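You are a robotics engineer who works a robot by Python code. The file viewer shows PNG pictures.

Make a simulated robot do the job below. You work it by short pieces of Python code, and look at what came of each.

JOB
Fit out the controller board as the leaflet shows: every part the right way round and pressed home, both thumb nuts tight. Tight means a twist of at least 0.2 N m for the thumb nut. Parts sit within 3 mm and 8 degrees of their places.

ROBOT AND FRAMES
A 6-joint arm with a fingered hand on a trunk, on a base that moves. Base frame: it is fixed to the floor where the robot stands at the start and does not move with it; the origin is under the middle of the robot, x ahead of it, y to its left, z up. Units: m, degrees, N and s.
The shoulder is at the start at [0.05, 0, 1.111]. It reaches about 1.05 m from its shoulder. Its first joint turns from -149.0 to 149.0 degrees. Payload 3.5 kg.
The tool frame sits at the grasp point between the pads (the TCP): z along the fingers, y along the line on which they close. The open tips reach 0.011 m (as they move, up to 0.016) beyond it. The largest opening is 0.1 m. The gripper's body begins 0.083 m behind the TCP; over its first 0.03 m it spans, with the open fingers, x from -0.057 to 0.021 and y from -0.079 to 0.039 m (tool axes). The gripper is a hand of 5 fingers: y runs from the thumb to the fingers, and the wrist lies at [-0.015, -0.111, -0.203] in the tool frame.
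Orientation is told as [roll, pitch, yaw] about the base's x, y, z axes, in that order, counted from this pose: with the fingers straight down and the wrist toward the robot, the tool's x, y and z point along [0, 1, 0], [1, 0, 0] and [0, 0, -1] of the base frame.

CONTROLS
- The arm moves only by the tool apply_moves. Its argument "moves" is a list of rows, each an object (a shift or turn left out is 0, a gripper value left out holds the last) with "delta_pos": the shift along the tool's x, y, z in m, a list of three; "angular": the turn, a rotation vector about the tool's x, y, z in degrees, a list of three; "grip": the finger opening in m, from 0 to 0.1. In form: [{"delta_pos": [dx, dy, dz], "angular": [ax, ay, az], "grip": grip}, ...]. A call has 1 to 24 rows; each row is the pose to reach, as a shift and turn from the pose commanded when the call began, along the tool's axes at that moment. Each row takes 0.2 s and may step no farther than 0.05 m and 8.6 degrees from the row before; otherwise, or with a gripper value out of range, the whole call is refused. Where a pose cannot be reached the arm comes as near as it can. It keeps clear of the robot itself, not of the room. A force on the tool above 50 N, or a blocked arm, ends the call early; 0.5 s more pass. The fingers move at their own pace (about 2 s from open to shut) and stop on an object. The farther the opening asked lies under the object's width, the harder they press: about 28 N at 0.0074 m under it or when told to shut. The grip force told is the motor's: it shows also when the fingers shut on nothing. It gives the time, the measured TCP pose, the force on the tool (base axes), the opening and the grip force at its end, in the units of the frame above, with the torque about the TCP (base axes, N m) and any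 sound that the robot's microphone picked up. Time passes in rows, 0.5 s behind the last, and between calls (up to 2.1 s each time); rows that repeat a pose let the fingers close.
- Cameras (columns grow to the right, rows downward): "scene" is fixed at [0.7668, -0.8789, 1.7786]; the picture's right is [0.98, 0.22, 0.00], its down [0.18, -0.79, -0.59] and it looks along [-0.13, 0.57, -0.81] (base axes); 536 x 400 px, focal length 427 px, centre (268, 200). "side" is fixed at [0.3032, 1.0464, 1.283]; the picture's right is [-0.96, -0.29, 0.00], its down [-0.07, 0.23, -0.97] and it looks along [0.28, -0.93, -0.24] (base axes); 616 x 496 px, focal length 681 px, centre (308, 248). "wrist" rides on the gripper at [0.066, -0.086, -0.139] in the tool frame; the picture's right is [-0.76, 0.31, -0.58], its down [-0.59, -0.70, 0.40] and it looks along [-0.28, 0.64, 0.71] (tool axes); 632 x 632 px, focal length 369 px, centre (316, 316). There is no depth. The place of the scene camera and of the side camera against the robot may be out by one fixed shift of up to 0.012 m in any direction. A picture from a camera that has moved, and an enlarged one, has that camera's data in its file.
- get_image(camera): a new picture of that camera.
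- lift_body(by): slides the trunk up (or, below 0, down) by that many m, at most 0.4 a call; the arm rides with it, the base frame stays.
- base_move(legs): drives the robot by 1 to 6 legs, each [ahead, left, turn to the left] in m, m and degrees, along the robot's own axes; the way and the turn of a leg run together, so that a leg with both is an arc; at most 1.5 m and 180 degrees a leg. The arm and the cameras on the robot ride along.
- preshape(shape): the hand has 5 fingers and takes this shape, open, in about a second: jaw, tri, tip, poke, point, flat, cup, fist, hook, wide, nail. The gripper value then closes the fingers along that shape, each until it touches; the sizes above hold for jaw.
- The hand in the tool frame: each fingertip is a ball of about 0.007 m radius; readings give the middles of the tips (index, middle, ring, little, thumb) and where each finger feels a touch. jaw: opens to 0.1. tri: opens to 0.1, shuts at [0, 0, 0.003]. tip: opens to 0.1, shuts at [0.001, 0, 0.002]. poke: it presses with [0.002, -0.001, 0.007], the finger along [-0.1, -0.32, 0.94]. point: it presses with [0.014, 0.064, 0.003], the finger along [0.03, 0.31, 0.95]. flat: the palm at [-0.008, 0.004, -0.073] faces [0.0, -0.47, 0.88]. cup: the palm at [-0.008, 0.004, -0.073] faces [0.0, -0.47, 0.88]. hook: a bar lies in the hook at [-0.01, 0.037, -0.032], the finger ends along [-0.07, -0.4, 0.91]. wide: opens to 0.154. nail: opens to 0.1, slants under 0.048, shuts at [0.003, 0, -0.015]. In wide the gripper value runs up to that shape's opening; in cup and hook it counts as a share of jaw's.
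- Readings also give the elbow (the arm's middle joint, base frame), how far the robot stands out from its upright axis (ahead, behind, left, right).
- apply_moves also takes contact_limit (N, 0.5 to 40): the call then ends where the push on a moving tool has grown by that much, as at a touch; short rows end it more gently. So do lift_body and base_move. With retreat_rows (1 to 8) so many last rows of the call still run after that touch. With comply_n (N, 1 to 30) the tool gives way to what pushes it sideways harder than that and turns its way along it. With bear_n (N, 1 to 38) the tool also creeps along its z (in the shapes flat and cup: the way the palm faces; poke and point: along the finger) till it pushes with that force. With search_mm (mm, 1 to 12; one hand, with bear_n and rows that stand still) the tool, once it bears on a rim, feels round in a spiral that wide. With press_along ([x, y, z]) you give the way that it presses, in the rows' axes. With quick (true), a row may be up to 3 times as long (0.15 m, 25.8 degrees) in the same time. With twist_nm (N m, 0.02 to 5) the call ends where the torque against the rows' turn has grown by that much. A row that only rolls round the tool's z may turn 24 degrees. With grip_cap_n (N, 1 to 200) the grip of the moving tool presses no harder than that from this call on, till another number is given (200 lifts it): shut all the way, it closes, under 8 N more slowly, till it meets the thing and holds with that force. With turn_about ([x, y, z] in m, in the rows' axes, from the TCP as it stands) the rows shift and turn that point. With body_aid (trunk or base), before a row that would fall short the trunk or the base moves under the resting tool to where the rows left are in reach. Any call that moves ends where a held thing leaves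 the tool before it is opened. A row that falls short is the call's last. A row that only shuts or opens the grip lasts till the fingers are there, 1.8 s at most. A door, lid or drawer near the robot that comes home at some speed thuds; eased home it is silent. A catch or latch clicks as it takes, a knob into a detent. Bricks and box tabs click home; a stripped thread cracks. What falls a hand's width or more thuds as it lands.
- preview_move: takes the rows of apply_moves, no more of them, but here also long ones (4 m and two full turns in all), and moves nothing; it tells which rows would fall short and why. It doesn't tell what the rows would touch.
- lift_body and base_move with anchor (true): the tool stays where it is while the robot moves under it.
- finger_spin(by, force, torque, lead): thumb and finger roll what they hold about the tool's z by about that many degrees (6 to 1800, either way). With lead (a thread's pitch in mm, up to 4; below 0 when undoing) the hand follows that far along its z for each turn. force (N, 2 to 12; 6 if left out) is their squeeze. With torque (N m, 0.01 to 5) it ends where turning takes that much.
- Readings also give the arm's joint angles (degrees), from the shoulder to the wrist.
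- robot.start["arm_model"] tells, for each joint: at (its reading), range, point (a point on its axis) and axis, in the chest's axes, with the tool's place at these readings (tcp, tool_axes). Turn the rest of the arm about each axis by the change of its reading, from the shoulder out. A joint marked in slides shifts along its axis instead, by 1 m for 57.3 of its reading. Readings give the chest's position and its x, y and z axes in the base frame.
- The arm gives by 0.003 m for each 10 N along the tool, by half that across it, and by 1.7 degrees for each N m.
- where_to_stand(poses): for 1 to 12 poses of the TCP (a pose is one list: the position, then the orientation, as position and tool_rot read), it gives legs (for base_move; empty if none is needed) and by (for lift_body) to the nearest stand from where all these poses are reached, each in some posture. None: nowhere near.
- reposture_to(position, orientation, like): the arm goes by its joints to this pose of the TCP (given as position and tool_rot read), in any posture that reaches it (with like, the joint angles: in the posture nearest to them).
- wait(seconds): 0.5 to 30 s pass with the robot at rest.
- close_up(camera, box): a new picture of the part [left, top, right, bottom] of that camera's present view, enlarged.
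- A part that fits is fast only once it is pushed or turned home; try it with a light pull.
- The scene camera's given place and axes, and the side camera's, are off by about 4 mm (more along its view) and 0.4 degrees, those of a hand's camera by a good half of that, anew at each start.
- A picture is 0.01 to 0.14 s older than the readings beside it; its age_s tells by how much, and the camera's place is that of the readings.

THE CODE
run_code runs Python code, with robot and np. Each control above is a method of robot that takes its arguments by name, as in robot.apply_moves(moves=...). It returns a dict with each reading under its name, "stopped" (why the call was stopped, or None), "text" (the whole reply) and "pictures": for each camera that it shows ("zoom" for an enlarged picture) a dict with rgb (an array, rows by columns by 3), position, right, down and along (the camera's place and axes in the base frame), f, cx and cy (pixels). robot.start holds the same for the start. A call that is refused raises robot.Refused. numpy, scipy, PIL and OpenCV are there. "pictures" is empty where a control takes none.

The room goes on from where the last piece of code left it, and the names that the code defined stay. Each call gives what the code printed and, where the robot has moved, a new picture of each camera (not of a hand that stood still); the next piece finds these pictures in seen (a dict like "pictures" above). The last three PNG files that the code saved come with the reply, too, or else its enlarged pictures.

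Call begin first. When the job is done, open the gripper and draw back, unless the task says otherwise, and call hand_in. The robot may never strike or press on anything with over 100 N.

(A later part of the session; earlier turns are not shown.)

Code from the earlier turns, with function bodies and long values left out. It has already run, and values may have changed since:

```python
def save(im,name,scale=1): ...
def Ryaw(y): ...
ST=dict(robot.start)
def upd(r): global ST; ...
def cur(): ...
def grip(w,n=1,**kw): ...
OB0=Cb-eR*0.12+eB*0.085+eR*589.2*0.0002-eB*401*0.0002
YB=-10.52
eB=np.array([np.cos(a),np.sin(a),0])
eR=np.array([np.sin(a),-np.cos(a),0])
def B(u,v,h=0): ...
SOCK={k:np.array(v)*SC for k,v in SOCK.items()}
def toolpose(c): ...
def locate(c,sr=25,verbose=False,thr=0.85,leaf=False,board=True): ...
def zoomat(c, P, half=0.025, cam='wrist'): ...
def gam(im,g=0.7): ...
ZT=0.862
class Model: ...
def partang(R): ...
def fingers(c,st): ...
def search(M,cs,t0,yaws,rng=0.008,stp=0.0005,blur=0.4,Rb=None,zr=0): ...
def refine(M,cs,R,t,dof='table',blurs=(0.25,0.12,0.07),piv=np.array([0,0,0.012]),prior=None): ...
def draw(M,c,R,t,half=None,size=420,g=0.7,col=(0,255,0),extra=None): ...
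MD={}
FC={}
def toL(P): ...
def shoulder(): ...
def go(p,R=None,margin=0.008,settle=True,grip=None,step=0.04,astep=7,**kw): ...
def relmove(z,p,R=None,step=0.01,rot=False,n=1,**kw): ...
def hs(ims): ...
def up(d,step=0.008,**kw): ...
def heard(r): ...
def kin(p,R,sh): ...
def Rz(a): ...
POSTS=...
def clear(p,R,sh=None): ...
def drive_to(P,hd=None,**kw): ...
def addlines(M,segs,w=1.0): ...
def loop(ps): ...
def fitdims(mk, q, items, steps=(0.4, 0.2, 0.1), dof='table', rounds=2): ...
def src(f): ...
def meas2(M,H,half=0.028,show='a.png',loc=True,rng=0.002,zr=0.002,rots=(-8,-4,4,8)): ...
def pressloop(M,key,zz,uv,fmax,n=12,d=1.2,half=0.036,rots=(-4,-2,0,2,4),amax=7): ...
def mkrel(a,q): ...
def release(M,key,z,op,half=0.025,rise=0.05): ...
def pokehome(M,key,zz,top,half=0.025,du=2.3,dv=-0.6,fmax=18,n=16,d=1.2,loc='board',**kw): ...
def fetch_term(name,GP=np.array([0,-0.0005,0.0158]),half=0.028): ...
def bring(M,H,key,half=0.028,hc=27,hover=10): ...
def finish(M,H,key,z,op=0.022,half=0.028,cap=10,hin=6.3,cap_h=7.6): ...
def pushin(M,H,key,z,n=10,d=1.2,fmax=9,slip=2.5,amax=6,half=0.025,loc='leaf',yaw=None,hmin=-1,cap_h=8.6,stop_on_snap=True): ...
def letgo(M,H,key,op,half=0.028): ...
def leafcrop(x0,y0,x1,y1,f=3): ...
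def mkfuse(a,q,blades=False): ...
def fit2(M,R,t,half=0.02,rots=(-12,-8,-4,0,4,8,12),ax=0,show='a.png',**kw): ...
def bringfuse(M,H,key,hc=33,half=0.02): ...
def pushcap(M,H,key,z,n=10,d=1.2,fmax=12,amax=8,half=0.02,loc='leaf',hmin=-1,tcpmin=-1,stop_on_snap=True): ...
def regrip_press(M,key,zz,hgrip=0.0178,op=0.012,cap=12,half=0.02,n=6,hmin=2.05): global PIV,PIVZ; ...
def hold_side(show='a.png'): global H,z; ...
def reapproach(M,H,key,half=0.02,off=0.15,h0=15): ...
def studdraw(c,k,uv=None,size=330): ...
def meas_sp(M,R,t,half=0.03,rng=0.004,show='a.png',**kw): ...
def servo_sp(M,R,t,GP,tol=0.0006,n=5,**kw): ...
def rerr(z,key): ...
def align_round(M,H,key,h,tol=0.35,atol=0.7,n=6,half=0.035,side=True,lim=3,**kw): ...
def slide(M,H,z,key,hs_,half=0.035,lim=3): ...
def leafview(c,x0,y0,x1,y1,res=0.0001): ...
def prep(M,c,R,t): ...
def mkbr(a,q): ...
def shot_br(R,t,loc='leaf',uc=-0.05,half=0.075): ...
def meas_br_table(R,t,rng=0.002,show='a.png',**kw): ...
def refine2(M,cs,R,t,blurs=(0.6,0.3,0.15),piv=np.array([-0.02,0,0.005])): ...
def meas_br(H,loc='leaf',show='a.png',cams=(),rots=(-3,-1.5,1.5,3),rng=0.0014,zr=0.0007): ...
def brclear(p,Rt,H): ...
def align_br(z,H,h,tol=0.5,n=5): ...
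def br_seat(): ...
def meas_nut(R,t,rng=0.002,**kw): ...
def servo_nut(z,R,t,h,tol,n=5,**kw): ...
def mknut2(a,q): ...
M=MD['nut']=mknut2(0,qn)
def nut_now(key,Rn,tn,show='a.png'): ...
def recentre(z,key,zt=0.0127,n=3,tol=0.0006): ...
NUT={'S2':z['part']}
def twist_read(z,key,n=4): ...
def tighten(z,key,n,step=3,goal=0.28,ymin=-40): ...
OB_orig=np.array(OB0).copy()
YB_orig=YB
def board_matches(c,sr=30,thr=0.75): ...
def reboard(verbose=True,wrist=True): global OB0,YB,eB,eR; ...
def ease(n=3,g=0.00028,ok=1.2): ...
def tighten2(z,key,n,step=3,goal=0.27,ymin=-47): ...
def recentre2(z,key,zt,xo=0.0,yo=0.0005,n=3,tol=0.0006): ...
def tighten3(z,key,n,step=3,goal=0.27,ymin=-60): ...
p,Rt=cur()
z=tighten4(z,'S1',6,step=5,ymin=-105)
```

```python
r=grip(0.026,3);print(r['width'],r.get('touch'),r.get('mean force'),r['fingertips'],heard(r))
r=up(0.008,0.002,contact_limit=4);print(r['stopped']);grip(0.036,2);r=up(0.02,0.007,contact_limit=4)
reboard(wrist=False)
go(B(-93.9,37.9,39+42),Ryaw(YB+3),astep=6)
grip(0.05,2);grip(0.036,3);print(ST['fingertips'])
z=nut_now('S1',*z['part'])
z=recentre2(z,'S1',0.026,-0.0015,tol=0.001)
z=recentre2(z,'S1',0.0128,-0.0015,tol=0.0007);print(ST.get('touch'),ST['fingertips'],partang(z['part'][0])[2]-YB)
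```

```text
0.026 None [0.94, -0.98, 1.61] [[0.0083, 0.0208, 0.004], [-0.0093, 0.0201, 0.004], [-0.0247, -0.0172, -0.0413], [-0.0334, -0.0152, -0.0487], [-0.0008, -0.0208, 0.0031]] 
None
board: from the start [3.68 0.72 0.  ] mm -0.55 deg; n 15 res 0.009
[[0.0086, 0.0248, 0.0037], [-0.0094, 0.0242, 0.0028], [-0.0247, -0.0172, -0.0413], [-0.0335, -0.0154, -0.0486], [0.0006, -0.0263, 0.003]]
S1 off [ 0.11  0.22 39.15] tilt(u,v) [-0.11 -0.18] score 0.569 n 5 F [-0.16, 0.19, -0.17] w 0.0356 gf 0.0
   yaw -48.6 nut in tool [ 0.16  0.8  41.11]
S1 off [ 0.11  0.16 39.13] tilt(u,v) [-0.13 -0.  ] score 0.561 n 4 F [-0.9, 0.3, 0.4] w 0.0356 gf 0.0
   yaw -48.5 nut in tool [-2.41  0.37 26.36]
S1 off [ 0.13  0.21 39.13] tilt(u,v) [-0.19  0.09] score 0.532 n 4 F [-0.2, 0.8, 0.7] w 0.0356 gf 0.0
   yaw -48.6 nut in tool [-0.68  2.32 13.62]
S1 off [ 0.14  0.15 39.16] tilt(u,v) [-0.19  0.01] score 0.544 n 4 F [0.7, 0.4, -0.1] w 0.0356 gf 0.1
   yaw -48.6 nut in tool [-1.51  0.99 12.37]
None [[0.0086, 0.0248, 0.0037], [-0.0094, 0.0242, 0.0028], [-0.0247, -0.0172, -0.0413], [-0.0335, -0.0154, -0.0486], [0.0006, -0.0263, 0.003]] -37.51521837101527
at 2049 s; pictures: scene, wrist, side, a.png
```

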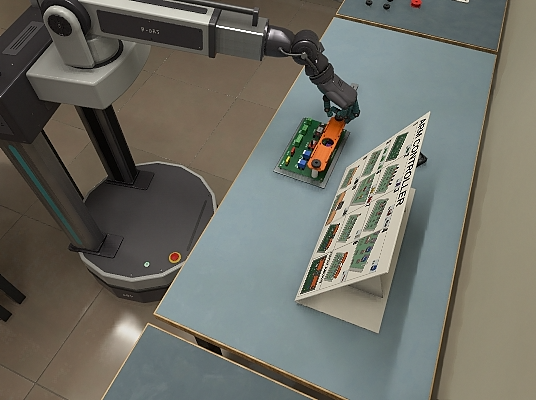

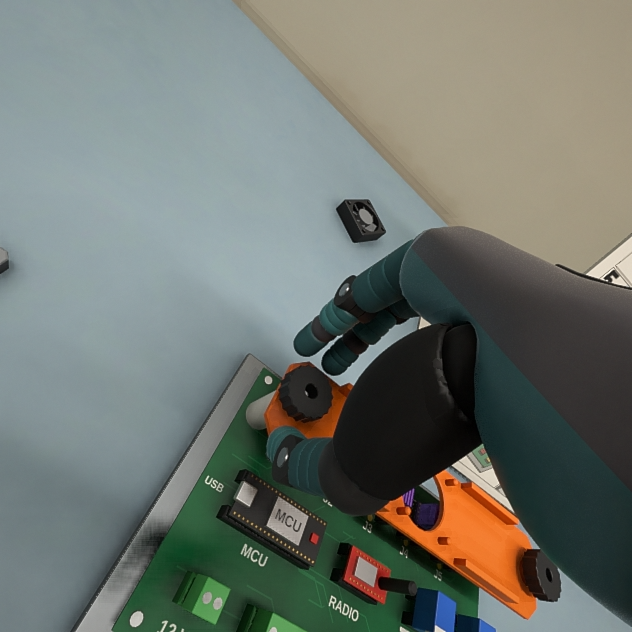

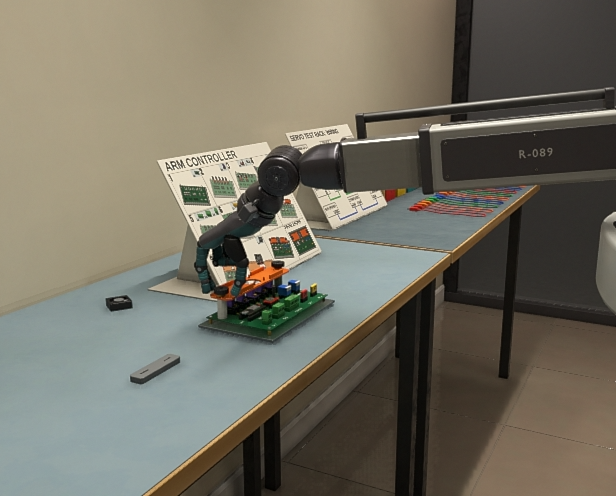

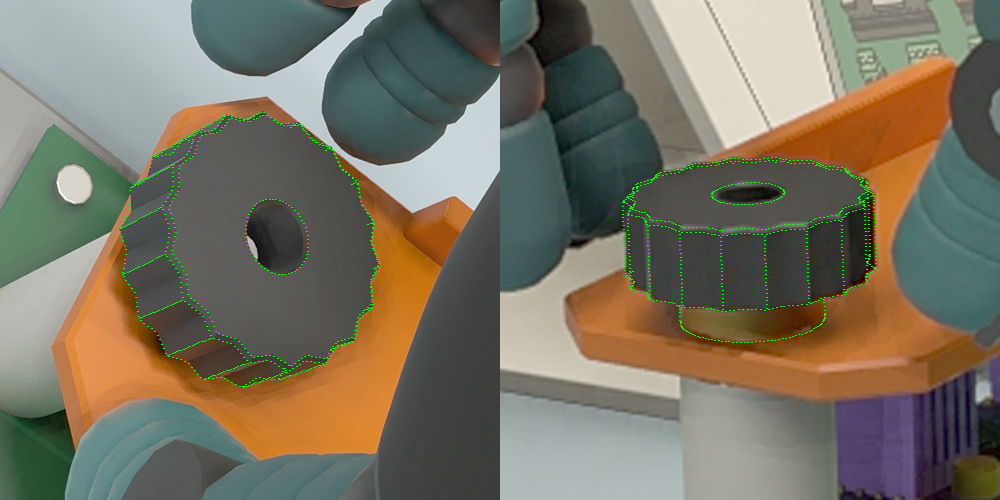

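```python
def tighten5(z,key,n,step=12,goal=0.265,ymin=-105):
    for i in range(n):
        p,Rt=toolpose(z);piv=Rt.T@(B(*SOCK[key],48)+eR*0.0001+eB*0.0002-p)
        rows=[dict(angular=[0,0,step*k/3]) for k in (1,2,3,3)]
        r=upd(robot.apply_moves(moves=rows,turn_about=[float(x) for x in piv]))
        Rn,tn=z['part'];tn=B(*SOCK[key],39.1)
        c=robot.get_image(camera='wrist')['pictures']['wrist'];c=locate(c,leaf=False,thr=0.72,sr=40)
        zz=zoomat(c,tn+[0,0,0.008],0.028);zz['caps']=fingers(zz,ST);zz['n']=c.get('n',0);cs=[zz]
        b=search(M,cs,tn,partang(Rn)[2]+np.arange(-15,4,1.),0.003);Rn,t2,s=refine(M,cs,b[0][2],b[0][3],'table');zz['part']=(Rn,t2);z=zz;p,Rt=toolpose(z)
        F=np.array(r.get('mean force',r['wrist_force']));T=(np.array(r['ft_torque'])+np.cross(p-t2,F))[2];tc=r.get('touch') or [None]*5
        print('t',r['time_s'],'hand',r['tool_rot'][2],'nut-board %.1f'%(partang(Rn)[2]-YB),'s %.2f'%s,'n',zz['n'],'in tool',(Rt.T@(t2-p)*1000).round(1),'Tz %.3f'%T,'F',F,'gf',r['grasp_force'],[np.round(np.array(x[:2])*1000,1).tolist() if x else None for x in tc],heard(r),r['stopped'])
        if T>goal or r['stopped'] or r['tool_rot'][2]<ymin or r['fingertips'][4][0]<-0.006 or sum(x is not None for x in tc)<3: break
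    save(draw(M,z,Rn,t2,size=500,half=30,g=0.6),'a.png');return z
r=grip(0.0,2,grip_cap_n=8);print(r['grasp_force'],r.get('touch'))
r=grip(0.0,2,grip_cap_n=22);print(r['grasp_force'],r.get('touch'),r['wrist_force'],r['ft_torque'])
z=tighten5(z,'S1',7)
twist_read(z,'S1',2)
```

```text
7.9 [[0.0067, 0.0084, 0.0029], [-0.0068, 0.0112, 0.0036], None, None, [-0.0008, -0.0115, 0.0034]]
22.6 [[0.0055, 0.0088, 0.0024], [-0.009, 0.0113, 0.0043], None, None, [-0.001, -0.0112, 0.0023]] [1.6, 2.5, -0.1] [-0.01, -0.06, 0.05]
t 2052.0 hand -19.9 nut-board -41.0 s 0.55 n 7 in tool [-3.4  0.1 12. ] Tz 0.113 F [0.8 5.3 1.4] gf 22.4 [[6.1, 7.7], [-9.1, 12.4], None, None, [-2.0, -12.6]]  None
t 2052.8 hand -31.6 nut-board -46.9 s 0.47 n 8 in tool [-3.5  0.1 12.3] Tz 0.114 F [1.5 5.3 0.2] gf 22.5 [[6.4, 7.8], [-7.5, 11.7], None, None, [-2.6, -12.2]]  None
t 2053.7 hand -43.9 nut-board -50.2 s 0.52 n 10 in tool [-3.2  0.2 12.1] Tz 0.113 F [1.2 2.7 0.4] gf 22.1 [[5.4, 8.2], [-6.0, 13.2], None, None, [-4.0, -11.2]]  None
t 2054.6 hand -55.7 nut-board -63.2 s 0.54 n 5 in tool [-2.9 -0.3 12.2] Tz 0.163 F [-3.   3.4 -0.3] gf 22.5 [[6.1, 8.2], [-5.8, 11.9], None, None, [-2.2, -11.7]]  None
locate: few 2
t 2055.7 hand -68.0 nut-board -77.9 s 0.50 n 2 in tool [-2.6  0.  12.3] Tz 0.223 F [-2.9  0.1  0.1] gf 21.7 [[6.7, 7.9], [-5.7, 12.3], None, None, [-0.4, -13.1]]  None
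locate: few 1
t 2056.6 hand -79.8 nut-board -88.3 s 0.45 n 1 in tool [-2.7 -0.1 12.4] Tz 0.228 F [-1.7  2.8 -0.6] gf 21.5 [[5.7, 8.7], [-6.6, 12.1], None, None, [0.5, -12.9]]  None
t 2057.9 hand -92.4 nut-board -89.1 s 0.44 n 4 in tool [ -9.5 -10.5  12.5] Tz -0.130 F [ -1.5 -10.4   0.9] gf 22.0 [None, [-7.2, 6.5], None, None, None]  None
   Tz nut 0.065 T [-0.015 -0.04   0.08 ] F [ 3.64 -7.18  0.02] w 0.0 gf 21.8 yaw -92.4 touch [None, [-4.9, 1.9, 0.9], None, None, None]
at 2059 s; pictures: scene, wrist, side, a.png
```

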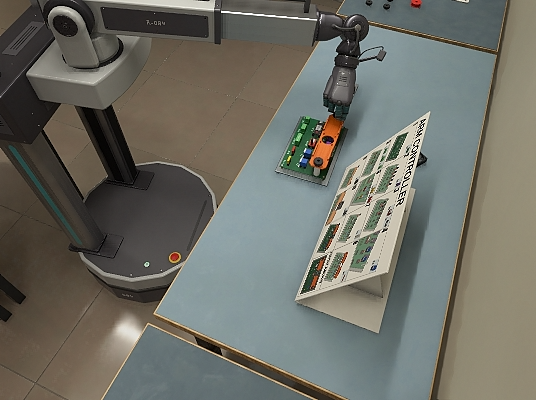

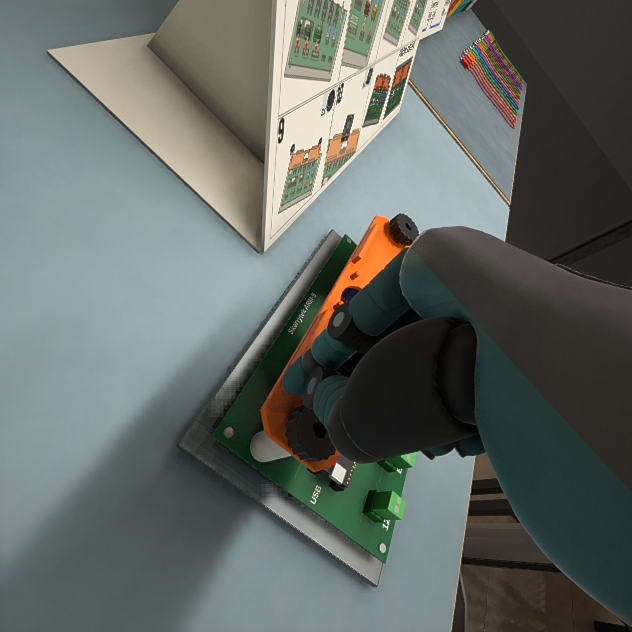

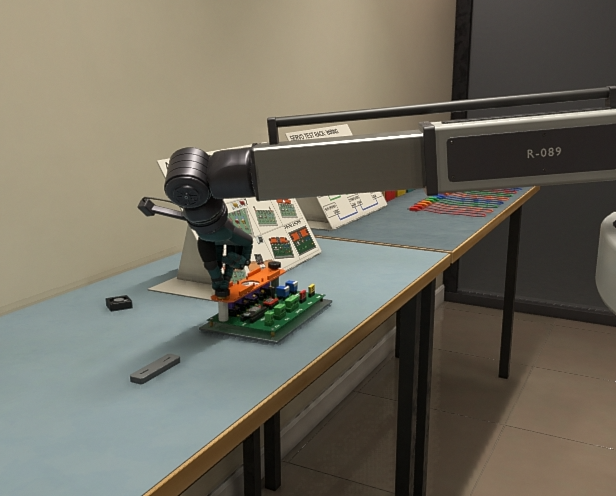

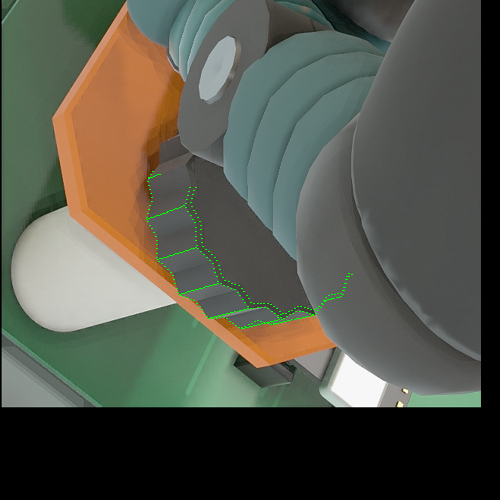

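```python
print(ST['fingertips'])
r=grip(0.008,2);print(r['width'],r.get('touch'),r.get('mean force'),r['fingertips'],heard(r))
r=up(0.012,0.002,contact_limit=5);print(r['stopped'],r.get('touch'),r['wrist_force'])
if not r['stopped']:
    grip(0.036,2);r=up(0.02,0.007,contact_limit=4)
cs_=zoomat(FC['scene'],B(0,0,0),0.14,'scene');A2,B2=board_matches(cs_,sr=80,thr=0.6);print(np.hstack([A2,B2-A2]).round(2))
save(cs_['rgb'],'a.png',2)
```

```text
[[0.0075, 0.0006, -0.0005], [-0.0088, 0.0001, 0.001], [-0.0228, -0.0189, -0.056], [-0.0319, -0.0172, -0.062], [0.0012, 0.0081, -0.0038]]
0.0077 [None, None, None, None, [-0.0022, -0.0139, 0.0046]] [1.57, -2.67, 3.33] [[0.009, 0.0116, 0.0023], [-0.0073, 0.0104, 0.0038], [-0.0226, -0.0166, -0.0415], [-0.0337, -0.0163, -0.0489], [0.0037, -0.008, 0.0019]] 
stopped in row 5: the force on the tool changed by as much as was asked; the commanded pose now lies on the row's line, as far along as the tool got [None, None, None, None, [-0.0018, -0.0129, 0.0115]] [8.0, 2.0, 2.9]
[[-15.1   59.3  -10.59  -4.14]
 [ -1.1   59.3  -10.57  -3.27]
 [ 12.9   59.3  -10.58  -2.39]
 [-32.1   21.1   -8.13  -5.18]
 [-62.1  -20.9   -5.45  -6.85]
 [ -7.1  -20.9   -5.59  -3.5 ]
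 [  2.9  -20.9   -5.59  -2.92]
 [ 45.9  -18.9   -5.77  -0.17]
 [ 81.9  -18.9   -5.84   2.09]
 [-82.1  -57.9   -3.13  -8.21]
 [-44.1  -57.9   -3.2   -5.73]
 [ -3.1  -57.9   -3.32  -3.28]
 [  6.9  -57.9   -3.31  -2.47]
 [ 47.9  -57.9   -3.45  -0.1 ]
 [ 85.9  -57.9   -3.5    2.23]]
at 2063 s; pictures: scene, wrist, side, a.png
```

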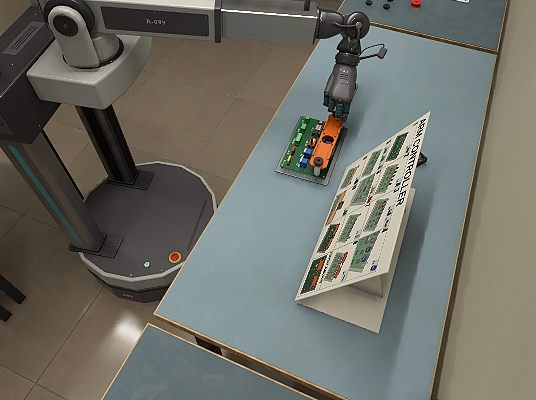

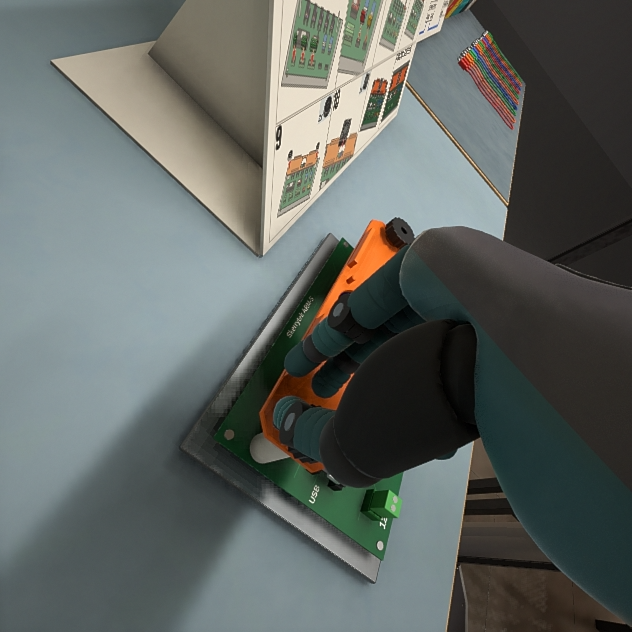

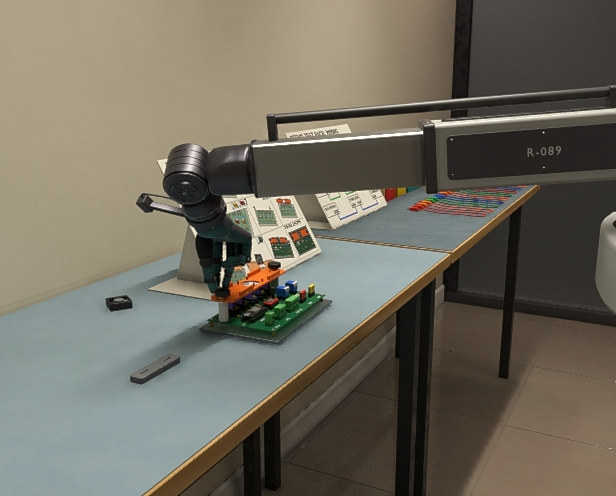

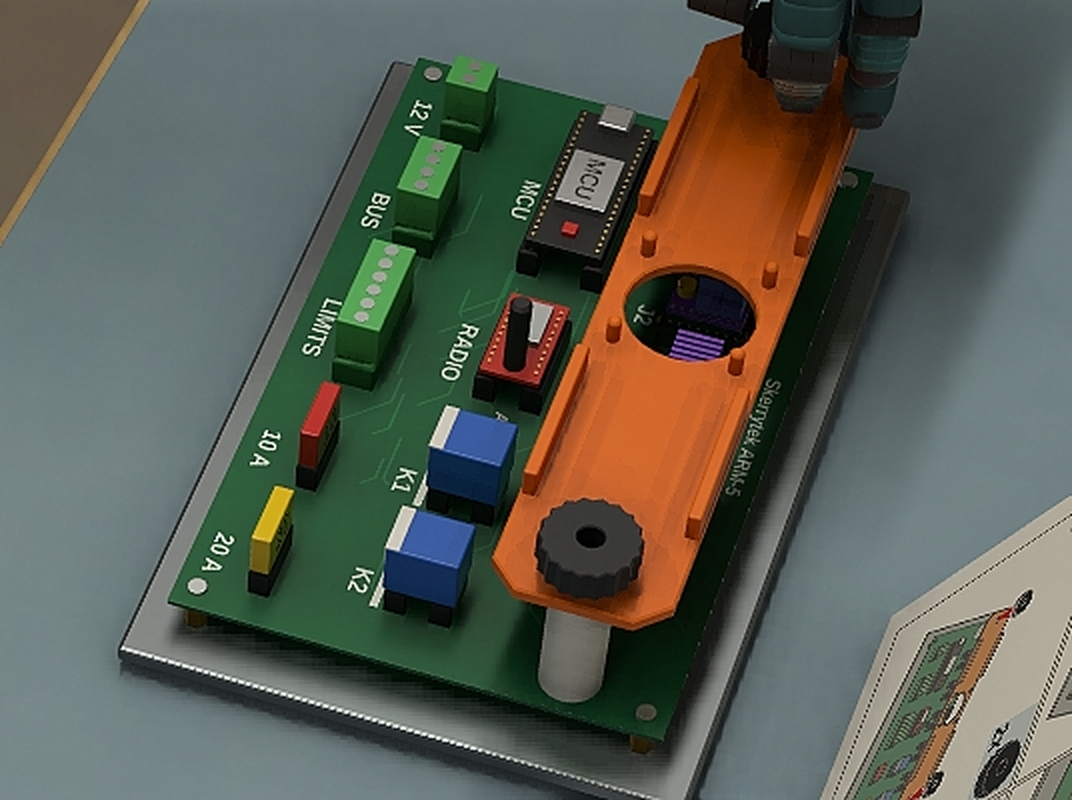

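```python
p,Rt=cur();r=upd(robot.apply_moves(moves=[dict(delta_pos=[float(x) for x in Rt.T@np.array([0.004,0.001,0.001])*k]) for k in (0.5,1,1,1)]));print(r.get('mean force'),r.get('touch'),r['fingertips'])
r=up(0.012,0.002,contact_limit=5);print(r['stopped'],r.get('touch'),r['wrist_force'])
if not r['stopped']:
    r=up(0.012,0.004,contact_limit=4);grip(0.036,2)
exec(src(reboard).replace('sr=40 if it==0','sr=90 if it==0').replace('def reboard','def reboard2'));reboard=reboard2
reboard(wrist=False);reboard()
z=nut_now('S1',z['part'][0],B(*SOCK['S1'],39.1));print('nut-board',partang(z['part'][0])[2]-YB)
```

```text
[7.77, 0.68, 0.71] [None, None, None, None, [-0.0069, -0.0134, 0.0105]] [[0.009, 0.0116, 0.0023], [-0.0073, 0.0104, 0.0038], [-0.0244, -0.0161, -0.041], [-0.0331, -0.016, -0.0489], [-0.0012, -0.013, 0.0036]]
None None [-0.8, 0.2, 0.6]
board: from the start [-0.16  8.56  0.  ] mm 4.18 deg; n 13 res 0.015
board: from the start [-0.15  8.55  0.  ] mm 4.17 deg; n 17 res 0.024
S1 off [-0.04  0.11 39.25] tilt(u,v) [ 0.14 -0.45] score 0.564 n 20 F [-0.02, -0.11, 0.13] w 0.0352 gf 0.0
   yaw -108.8 nut in tool [-17.12 -12.54  42.62]
nut-board -102.4803543928105
at 2069 s; pictures: scene, wrist, side, a.png
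```

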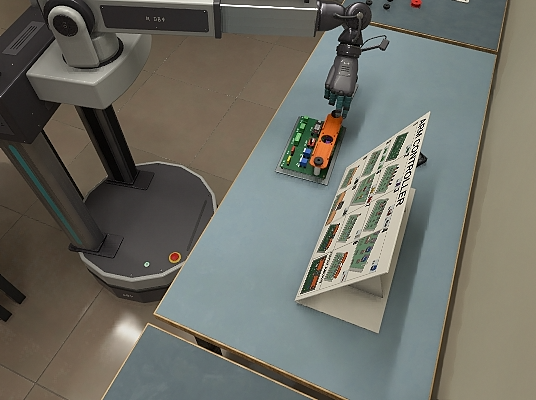

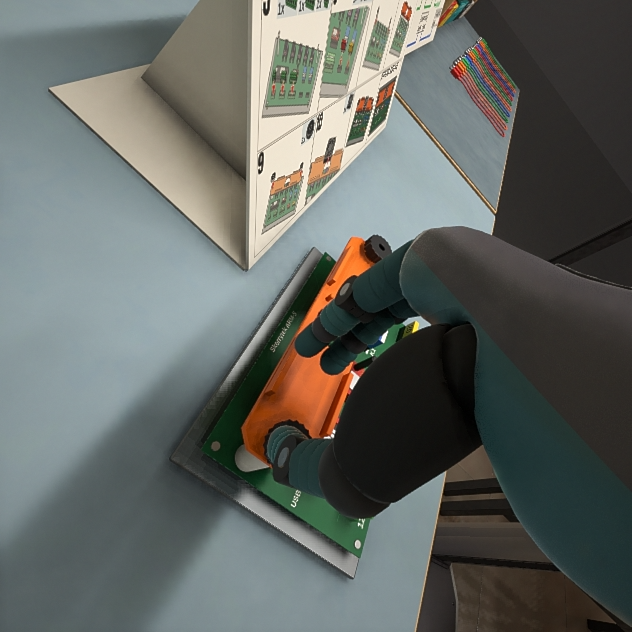

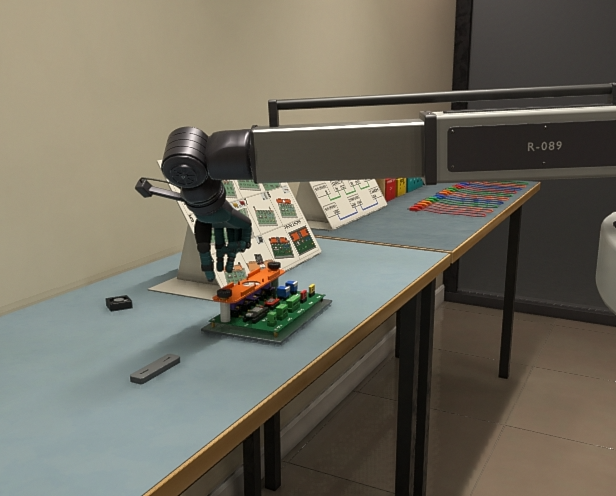

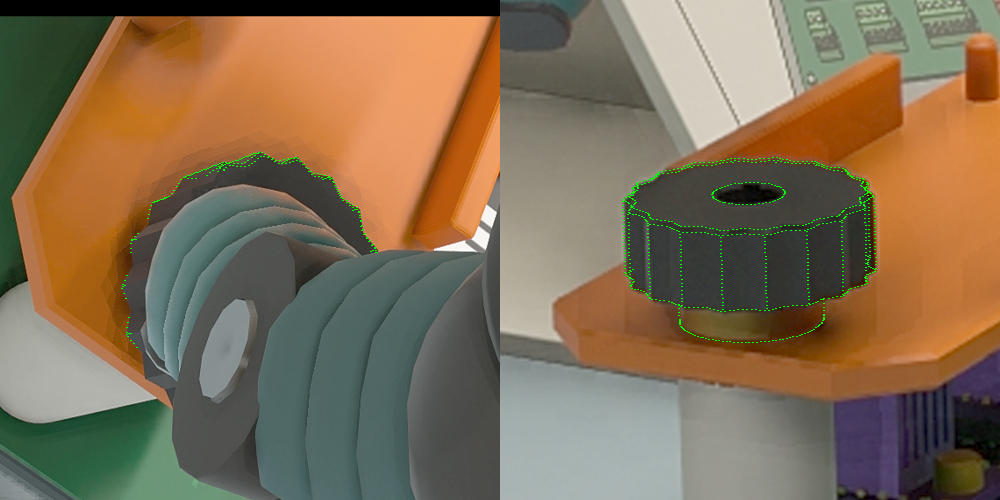

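```python
go(B(-93.9,37.9,39+42),Ryaw(YB+3),astep=6)
grip(0.05,2);grip(0.036,3);print(ST['fingertips'])
z=nut_now('S1',Rz(20)@z['part'][0],z['part'][1]);print('nut-board',partang(z['part'][0])[2]-YB)
z=recentre2(z,'S1',0.026,-0.0005,tol=0.001)
z=recentre2(z,'S1',0.0123,-0.0005,tol=0.0006);print(ST.get('touch'),ST['fingertips'],partang(z['part'][0])[2]-YB)
```

```text
[[0.009, 0.0253, 0.0038], [-0.0085, 0.0244, 0.0043], [-0.0243, -0.0169, -0.0405], [-0.0335, -0.0159, -0.0481], [0.0005, -0.0261, 0.0028]]
S1 off [ 0.1   0.22 39.05] tilt(u,v) [ 0.02 -0.2 ] score 0.564 n 5 F [-0.06, 0.21, 0.01] w 0.0362 gf 0.0
   yaw -89.0 nut in tool [-0.76 -0.13 42.44]
nut-board -82.69616339735896
S1 off [ 0.05  0.09 39.1 ] tilt(u,v) [-0.17 -0.05] score 0.551 n 5 F [0.8, 0.2, 0.6] w 0.0366 gf 0.0
   yaw -89.2 nut in tool [-0.62 -0.2  25.09]
S1 off [-0.02  0.02 39.2 ] tilt(u,v) [-0.03 -0.04] score 0.524 n 4 F [-0.1, -0.4, -0.7] w 0.0366 gf 0.0
   yaw -89.1 nut in tool [-1.48  2.12 11.15]
S1 off [ 0.07  0.1  39.1 ] tilt(u,v) [-0.04  0.03] score 0.532 n 5 F [0.6, 0.8, 0.8] w 0.0366 gf 0.0
   yaw -89.1 nut in tool [-0.01  1.11 12.51]
S1 off [ 0.07  0.07 39.18] tilt(u,v) [-0.12 -0.07] score 0.544 n 4 F [0.2, 0.7, -0.8] w 0.0366 gf 0.0
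   yaw -89.2 nut in tool [ 0.04  0.43 12.44]
None [[0.009, 0.0253, 0.0038], [-0.0085, 0.0244, 0.0043], [-0.0243, -0.0169, -0.0405], [-0.0335, -0.0159, -0.0481], [0.0005, -0.0261, 0.0028]] -82.82444875782362
at 2078 s; pictures: scene, wrist, side, a.png
```

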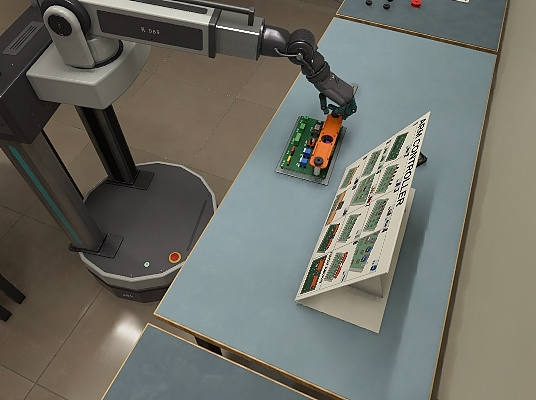

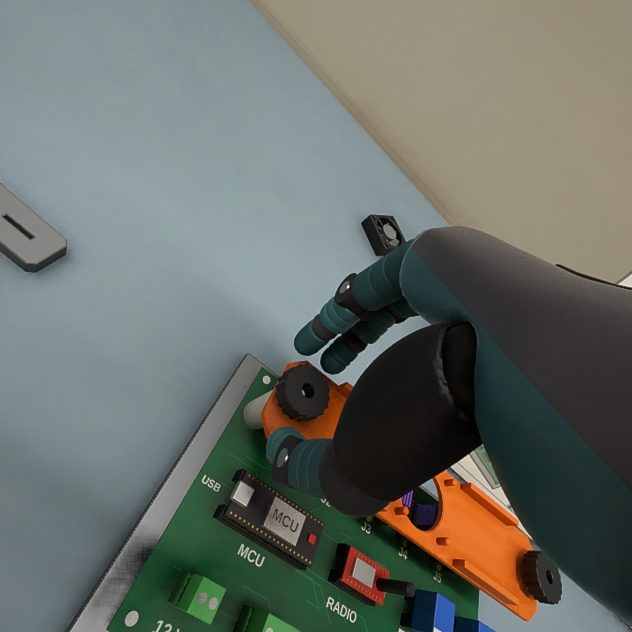

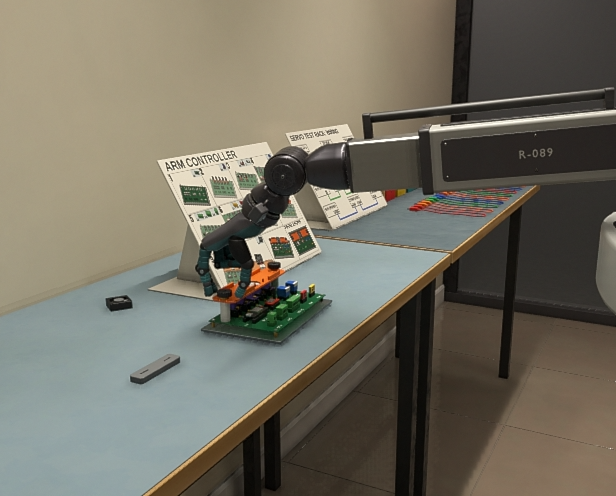

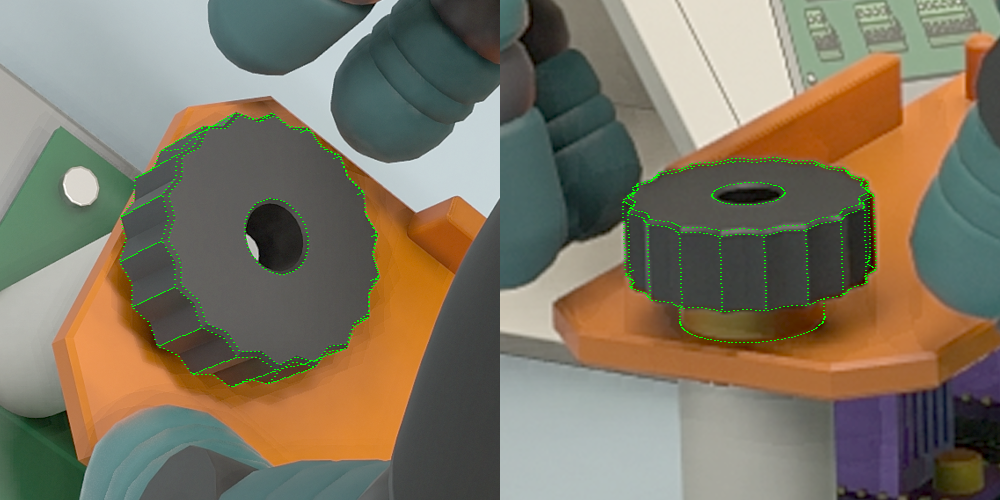

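```python
def tighten6(z,key,n,step=8,goal=0.25,ymin=-100,ngoal=-104):
    Ts=[]
    for i in range(n):
        p,Rt=toolpose(z);piv=Rt.T@(B(*SOCK[key],48)+eR*0.0001+eB*0.0002-p)
        rows=[dict(angular=[0,0,step*k/3]) for k in (1,2,3,3)]
        r=upd(robot.apply_moves(moves=rows,turn_about=[float(x) for x in piv]))
        reboard(False,wrist=False)
        Rn,tn=z['part'];tn=B(*SOCK[key],39.1)
        c=robot.get_image(camera='wrist')['pictures']['wrist'];c=locate(c,leaf=True,thr=0.75)
        zz=zoomat(c,tn+[0,0,0.008],0.028);zz['caps']=fingers(zz,ST);zz['n']=c.get('n',0);cs=[zz]
        b=search(M,cs,tn,partang(Rn)[2]+np.arange(-12,6,1.),0.002);Rn,t2,s=refine(M,cs,b[0][2],b[0][3],'table');zz['part']=(Rn,t2);z=zz;p,Rt=toolpose(z)
        F=np.array(r.get('mean force',r['wrist_force']));T=(np.array(r['ft_torque'])+np.cross(p-t2,F))[2];tc=r.get('touch') or [None]*5;ny=partang(Rn)[2]-YB;Ts.append(T)
        print('t',r['time_s'],'hand',r['tool_rot'][2],'nut-board %.1f'%ny,'s %.2f'%s,'n',zz['n'],'board',((OB0-OB_orig)*1000).round(1)[:2],round(YB-YB_orig,1),'in tool',(Rt.T@(t2-p)*1000).round(1),'Tz %.3f'%T,'F',F,'gf',r['grasp_force'],[np.round(np.array(x)*1000,1).tolist() if x else None for x in tc],heard(r),r['stopped'])
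        if (len(Ts)>1 and np.mean(Ts[-2:])>goal) or T>goal+0.04 or ny<ngoal or r['stopped'] or r['tool_rot'][2]<ymin or r['fingertips'][4][0]<-0.006 or sum(x is not None for x in tc)<3: break
    save(draw(M,z,Rn,t2,size=500,half=30,g=0.6),'b.png');return z
r=grip(0.0,2,grip_cap_n=8);print(r['grasp_force'],r.get('touch'))
r=grip(0.0,2,grip_cap_n=27);print(r['grasp_force'],r.get('touch'),r['wrist_force'],r['ft_torque'])
z=tighten6(z,'S1',10)
r=grip(0.026,3);print(r['width'],r.get('touch'),r.get('mean force'),r['fingertips'],heard(r))
r=up(0.008,0.002,contact_limit=4);print(r['stopped'])
if not r['stopped']: grip(0.036,2);r=up(0.02,0.007,contact_limit=4)
reboard()
z=nut_now('S1',z['part'][0],B(*SOCK['S1'],39.1));print('nut-board',partang(z['part'][0])[2]-YB)
```

```text
7.5 [[0.0076, 0.0112, 0.0036], [-0.0061, 0.0113, 0.0035], None, None, [0.0018, -0.0116, 0.0025]]
27.6 [[0.0093, 0.011, 0.0043], [-0.0054, 0.0101, 0.0037], None, None, [0.0018, -0.0124, 0.002]] [-1.4, -3.8, 0.2] [0.01, -0.04, -0.08]
t 2082.5 hand -10.9 nut-board -82.7 s 0.57 n 7 board [-0.2  8.6] 4.2 in tool [ 0.4  1.  12.4] Tz 0.011 F [-4.8 -2.2 -0.5] gf 27.3 [[9.5, 11.4, 3.3], [-10.8, 6.8, 0.8], None, None, [0.6, -11.0, 2.2]]  None
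t 2083.8 hand -19.3 nut-board -82.6 s 0.56 n 9 board [0.6 9.3] 3.9 in tool [ 2.2  1.  12.8] Tz 0.010 F [-4.8 -4.8 -0.3] gf 26.9 [[10.5, 10.1, 2.9], [-6.6, 7.2, 2.2], None, None, [-0.8, -10.8, 2.2]]  None
t 2085.1 hand -26.8 nut-board -83.9 s 0.52 n 13 board [0.6 9.4] 3.9 in tool [ 1.8  0.6 12.7] Tz 0.296 F [-0.5 -4.8  0.3] gf 26.8 [[5.2, 11.9, 4.3], [-6.7, 7.4, 2.0], None, None, [-0.9, -12.1, 2.2]]  None
0.027 [[0.0104, 0.0158, 0.0048], None, None, None, None] [-1.57, -2.44, -0.08] [[0.0091, 0.021, 0.0037], [-0.0088, 0.0206, 0.0042], [-0.0229, -0.0166, -0.0409], [-0.0333, -0.0166, -0.0495], [0.0002, -0.021, 0.0032]] 
None
board: from the start [ 3.69 15.06  0.  ] mm 3.04 deg; n 15 res 0.019
S1 off [ 0.09  0.07 39.07] tilt(u,v) [-0.26 -0.04] score 0.546 n 17 F [0.5, -0.1, 0.6] w 0.0356 gf 0.2
   yaw -94.5 nut in tool [ 6.76  1.66 40.08]
nut-board -87.01522532549825
at 2091 s; pictures: scene, wrist, side, b.png, a.png
```

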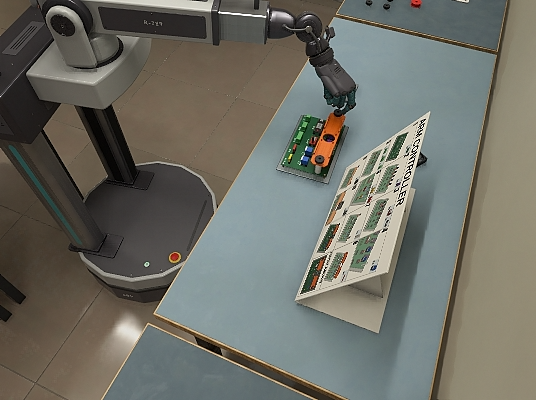

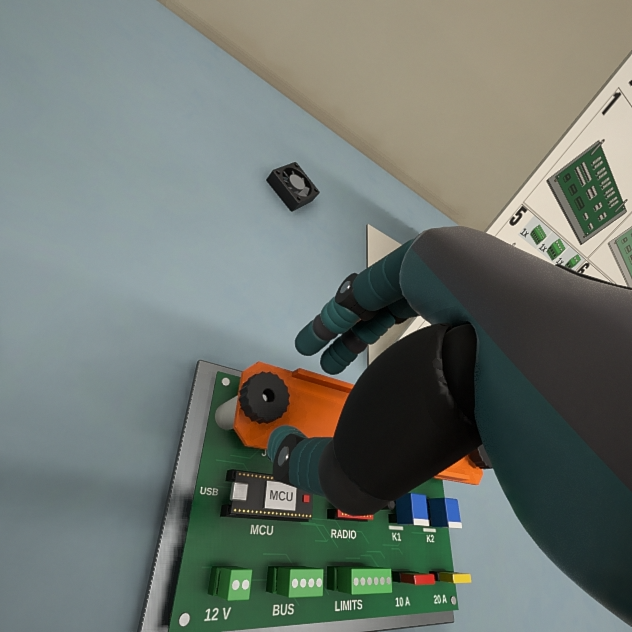

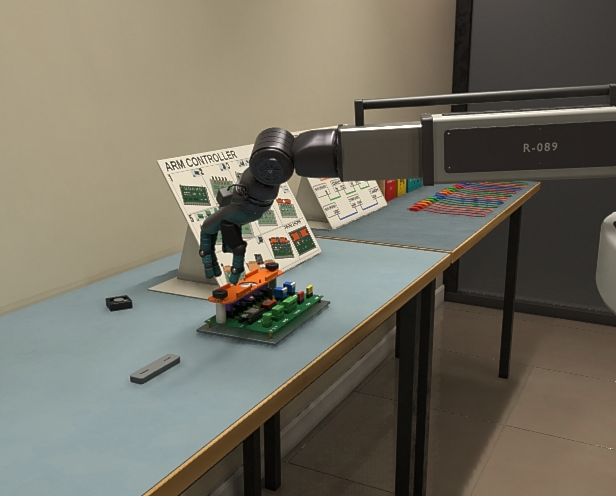

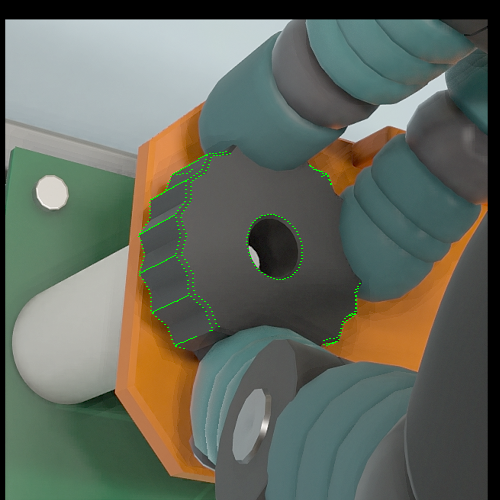

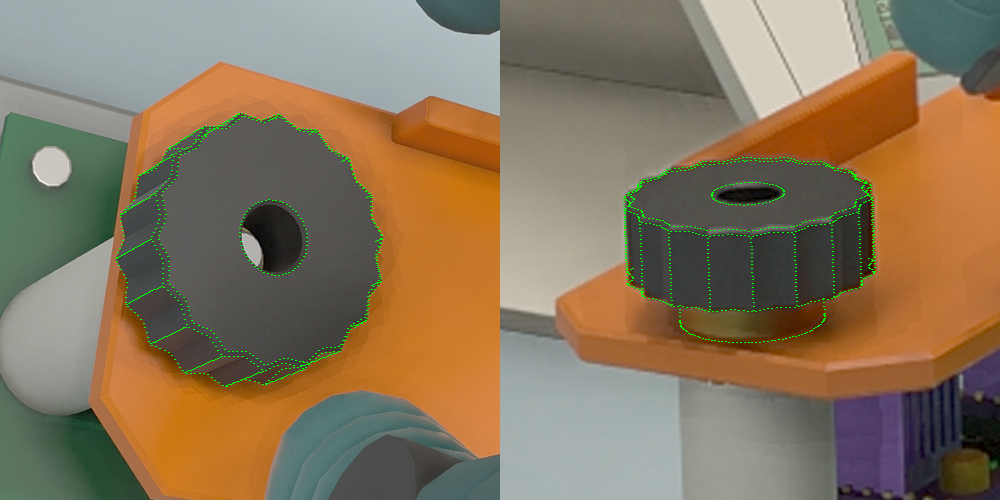

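```python
NUT['S1']=z['part'];NUTYAW={'S1':-87.0,'S2':3.8}
def set_posts():
    for k,u in (('br0',-70),('br1',-45),('br2',-18),('br3',18),('br4',45),('br5',70)): POSTS[k]=(B(u,38,0),0.9295,0.026)
    POSTS['S1']=(B(-94,38,0),0.9355,0.013);POSTS['S2']=(B(94,38,0),0.9355,0.013);POSTS['ant']=(B(8,-4,0),0.9167,0.003)
set_posts()
p,Rt=cur();go([0.80,0.05,0.99],Ryaw(-5))
drive_to((0.09,0.10),0)
tf=np.array([1.017,0.0,ZT]);print(toL(tf))
for y in (-40,-20,0,20,40): print(y,clear(tf+[0,0,0.012],Ryaw(y)),kin(tf+[0,0,0.012],Ryaw(y),shoulder()))
q=zoomat(FC['side'],tf,0.04,'side');save(gam(q['rgb'],0.5),'b.png',1.3)
go([0.99,0.02,0.93],Ryaw(-20),grip=0.06)
c=robot.get_image(camera='wrist')['pictures']['wrist'];c=locate(c,leaf=True,board=False,thr=0.8,verbose=True)
zf=zoomat(c,tf+[0,0,0.006],0.04);save(gam(zf['rgb'],0.45),'a.png',1.4)
```

```text
base [0.087, 0.101, -0.2] [-0.7462 -0.0624] None tcp [ 0.0033 -0.2238  0.1284] 
[ 0.1879 -0.1132  0.    ]
-40 {'leaf': 0.0736, 'il': 17, 'wall': 0.1127, 'iw': 0, 'table': 0.017, 'post': (-0.0075, 'fan', 22)} (np.float64(0.7946473620097433), np.float64(53.33632980134435))
-20 {'leaf': 0.0729, 'il': 6, 'wall': 0.109, 'iw': 15, 'table': 0.017, 'post': (-0.0075, 'fan', 22)} (np.float64(0.7828292073122293), np.float64(45.59762080049768))
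0 {'leaf': 0.0358, 'il': 7, 'wall': 0.1042, 'iw': 16, 'table': 0.017, 'post': (-0.0075, 'fan', 22)} (np.float64(0.7861042268235062), np.float64(44.70476536814193))
20 {'leaf': -0.0021, 'il': 7, 'wall': 0.092, 'iw': 17, 'table': 0.017, 'post': (-0.0075, 'fan', 22)} (np.float64(0.8039026927784576), np.float64(50.9825759832557))
40 {'leaf': -0.0327, 'il': 7, 'wall': 0.0848, 'iw': 17, 'table': 0.017, 'post': (-0.0075, 'fan', 22)} (np.float64(0.8332510188104426), np.float64(61.605523157053085))
locate: few 0
at 2096 s; pictures: scene, wrist, side, b.png, a.png
```

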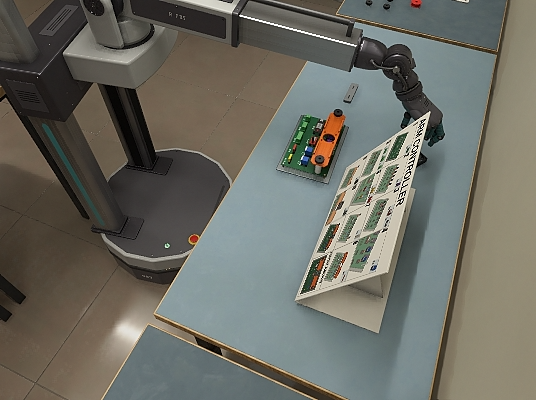

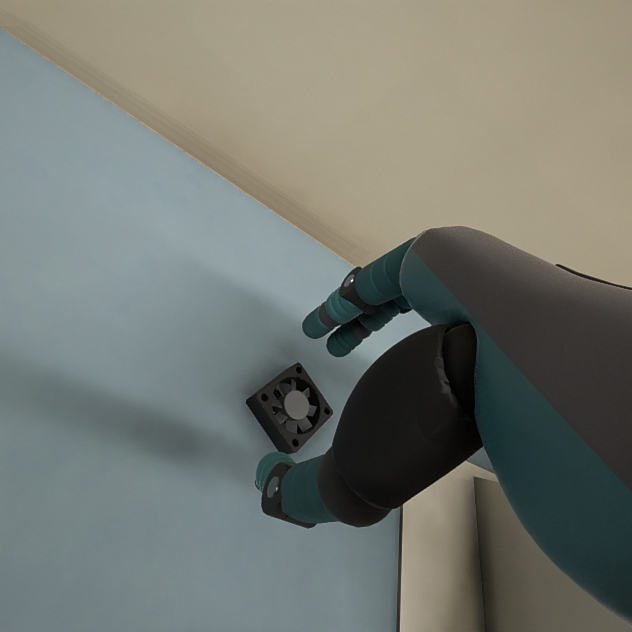

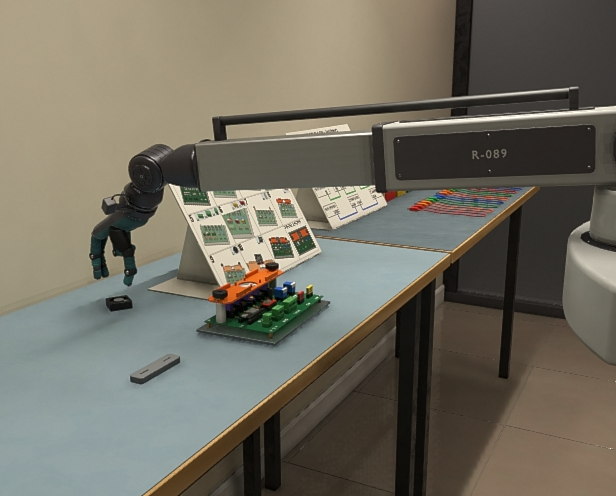

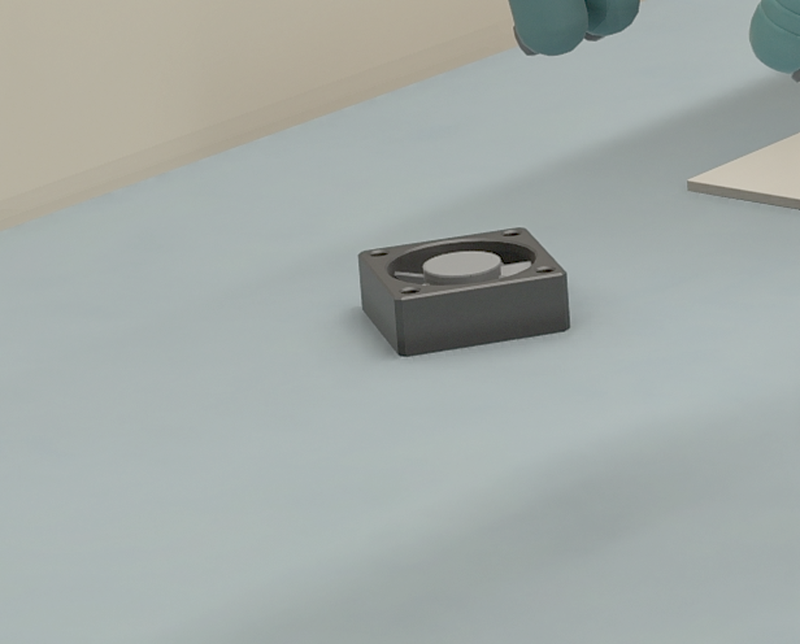

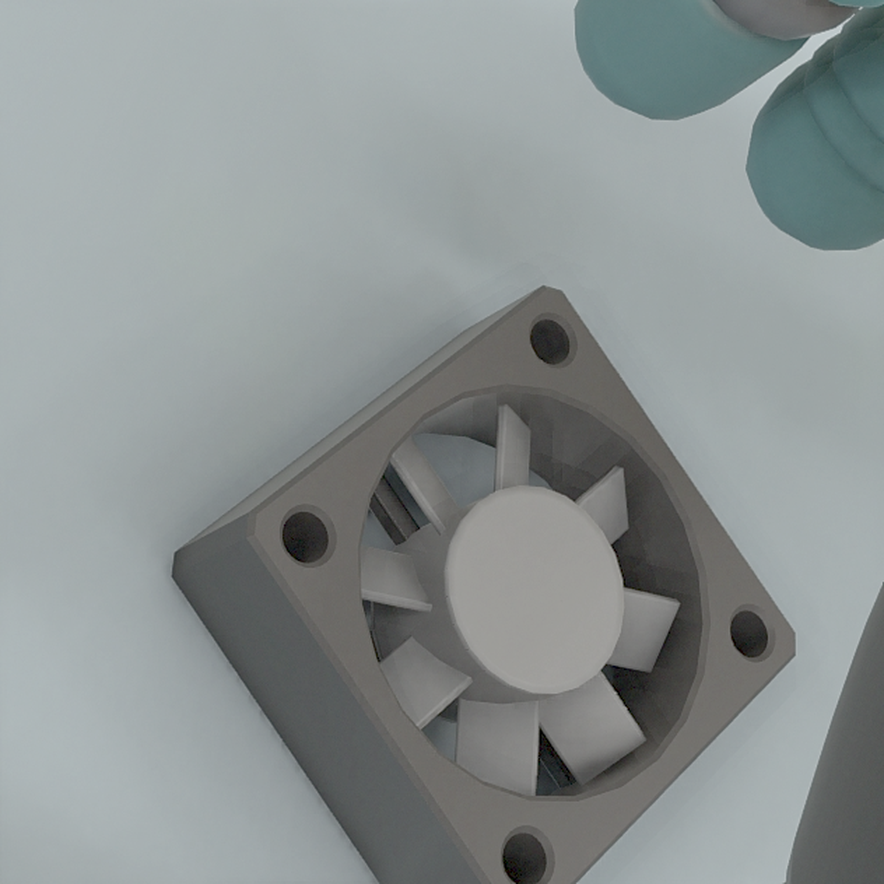

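```python
def mkfan(a,q):
    s,hh,ch,e,rh,ri,rhub,hhub=q
    Mf=Model([],[],[(-s+ch,s-ch,-s,s,0,hh-e),(-s,s,-s+ch,s-ch,0,hh-e)],step=0.5,rings=[(0,0,ri,hh+.02),(0,0,rhub,max(hhub,hh-e+0.02))]+[(i*16,j*16,rh,hh-e+.02) for i in(-1,1) for j in(-1,1)])
    o=[(s,s-ch),(s-ch,s),(-s+ch,s),(-s,s-ch),(-s,-s+ch),(-s+ch,-s),(s-ch,-s),(s,-s+ch)]
    addlines(Mf,loop([(x,y,hh-e) for x,y in o]));addlines(Mf,loop([(x,y,e) for x,y in o]));addlines(Mf,[((x,y,e),(x,y,hh-e)) for x,y in o],0.7)
    return Mf
zf=zoomat(c,tf+[-0.008,-0.003,0.006],0.045);zf['caps']=fingers(zf,ST);zf['hm']=True;q['caps']=[]
qf=[20.5,14,1.2,0.4,2.1,18.3,9,13.8];Mf=mkfan(0,qf)
b=search(Mf,[zf],tf+[-0.006,-0.004,0],range(-45,45,3),0.012,stp=0.001,blur=0.7);print([(round(float(x[0]),2),x[1],x[3].round(4)) for x in b[:3]])
R,t,s=refine(Mf,[zf],b[0][2],b[0][3],'table',blurs=(0.5,0.25,0.12));print(t,partang(R),s)
b=search(Mf,[q],t,[partang(R)[2]],0.004,blur=0.5);R2,t2,s=refine(Mf,[q],b[0][2],b[0][3],'table',blurs=(0.4,0.25));print(t2,partang(R2),s)
items=[[0,zf,R,t],[0,q,R2,t2]]
qf=fitdims(mkfan,qf,items,steps=(0.4,0.2,0.1));Mf=MD['fan']=mkfan(0,qf);print(items[0][3],items[1][3],partang(items[0][2]),partang(items[1][2]))
save(hs([draw(Mf,it[1],it[2],it[3],size=600,half=36,g=0.45) for it in items]),'a.png')
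```

```text
[(0.73, -45, array([ 1.003, -0.006,  0.862])), (0.67, -42, array([ 1.003, -0.006,  0.862])), (0.63, 42, array([ 1.003, -0.006,  0.862]))]
[ 1.003  -0.0062  0.862 ] [  0.       0.     -44.3652] 0.5466575915864391
[ 1.0032 -0.0069  0.862 ] [  0.       0.     -44.1423] 0.6405302130854822
[20.5 14.2  1.2  0.2  2.1 17.5  9.  14. ] 0.736
[20.5 14.2  1.3  0.1  2.1 17.5  9.  14.1] 0.716
[20.55 14.2   1.4   0.05  2.1  17.45  9.   14.15] 0.709
[ 1.0029 -0.006   0.862 ] [ 1.0029 -0.0064  0.862 ] [  0.       0.     -44.4679] [  0.       0.     -44.2777]
at 2096 s; pictures: a.png
```

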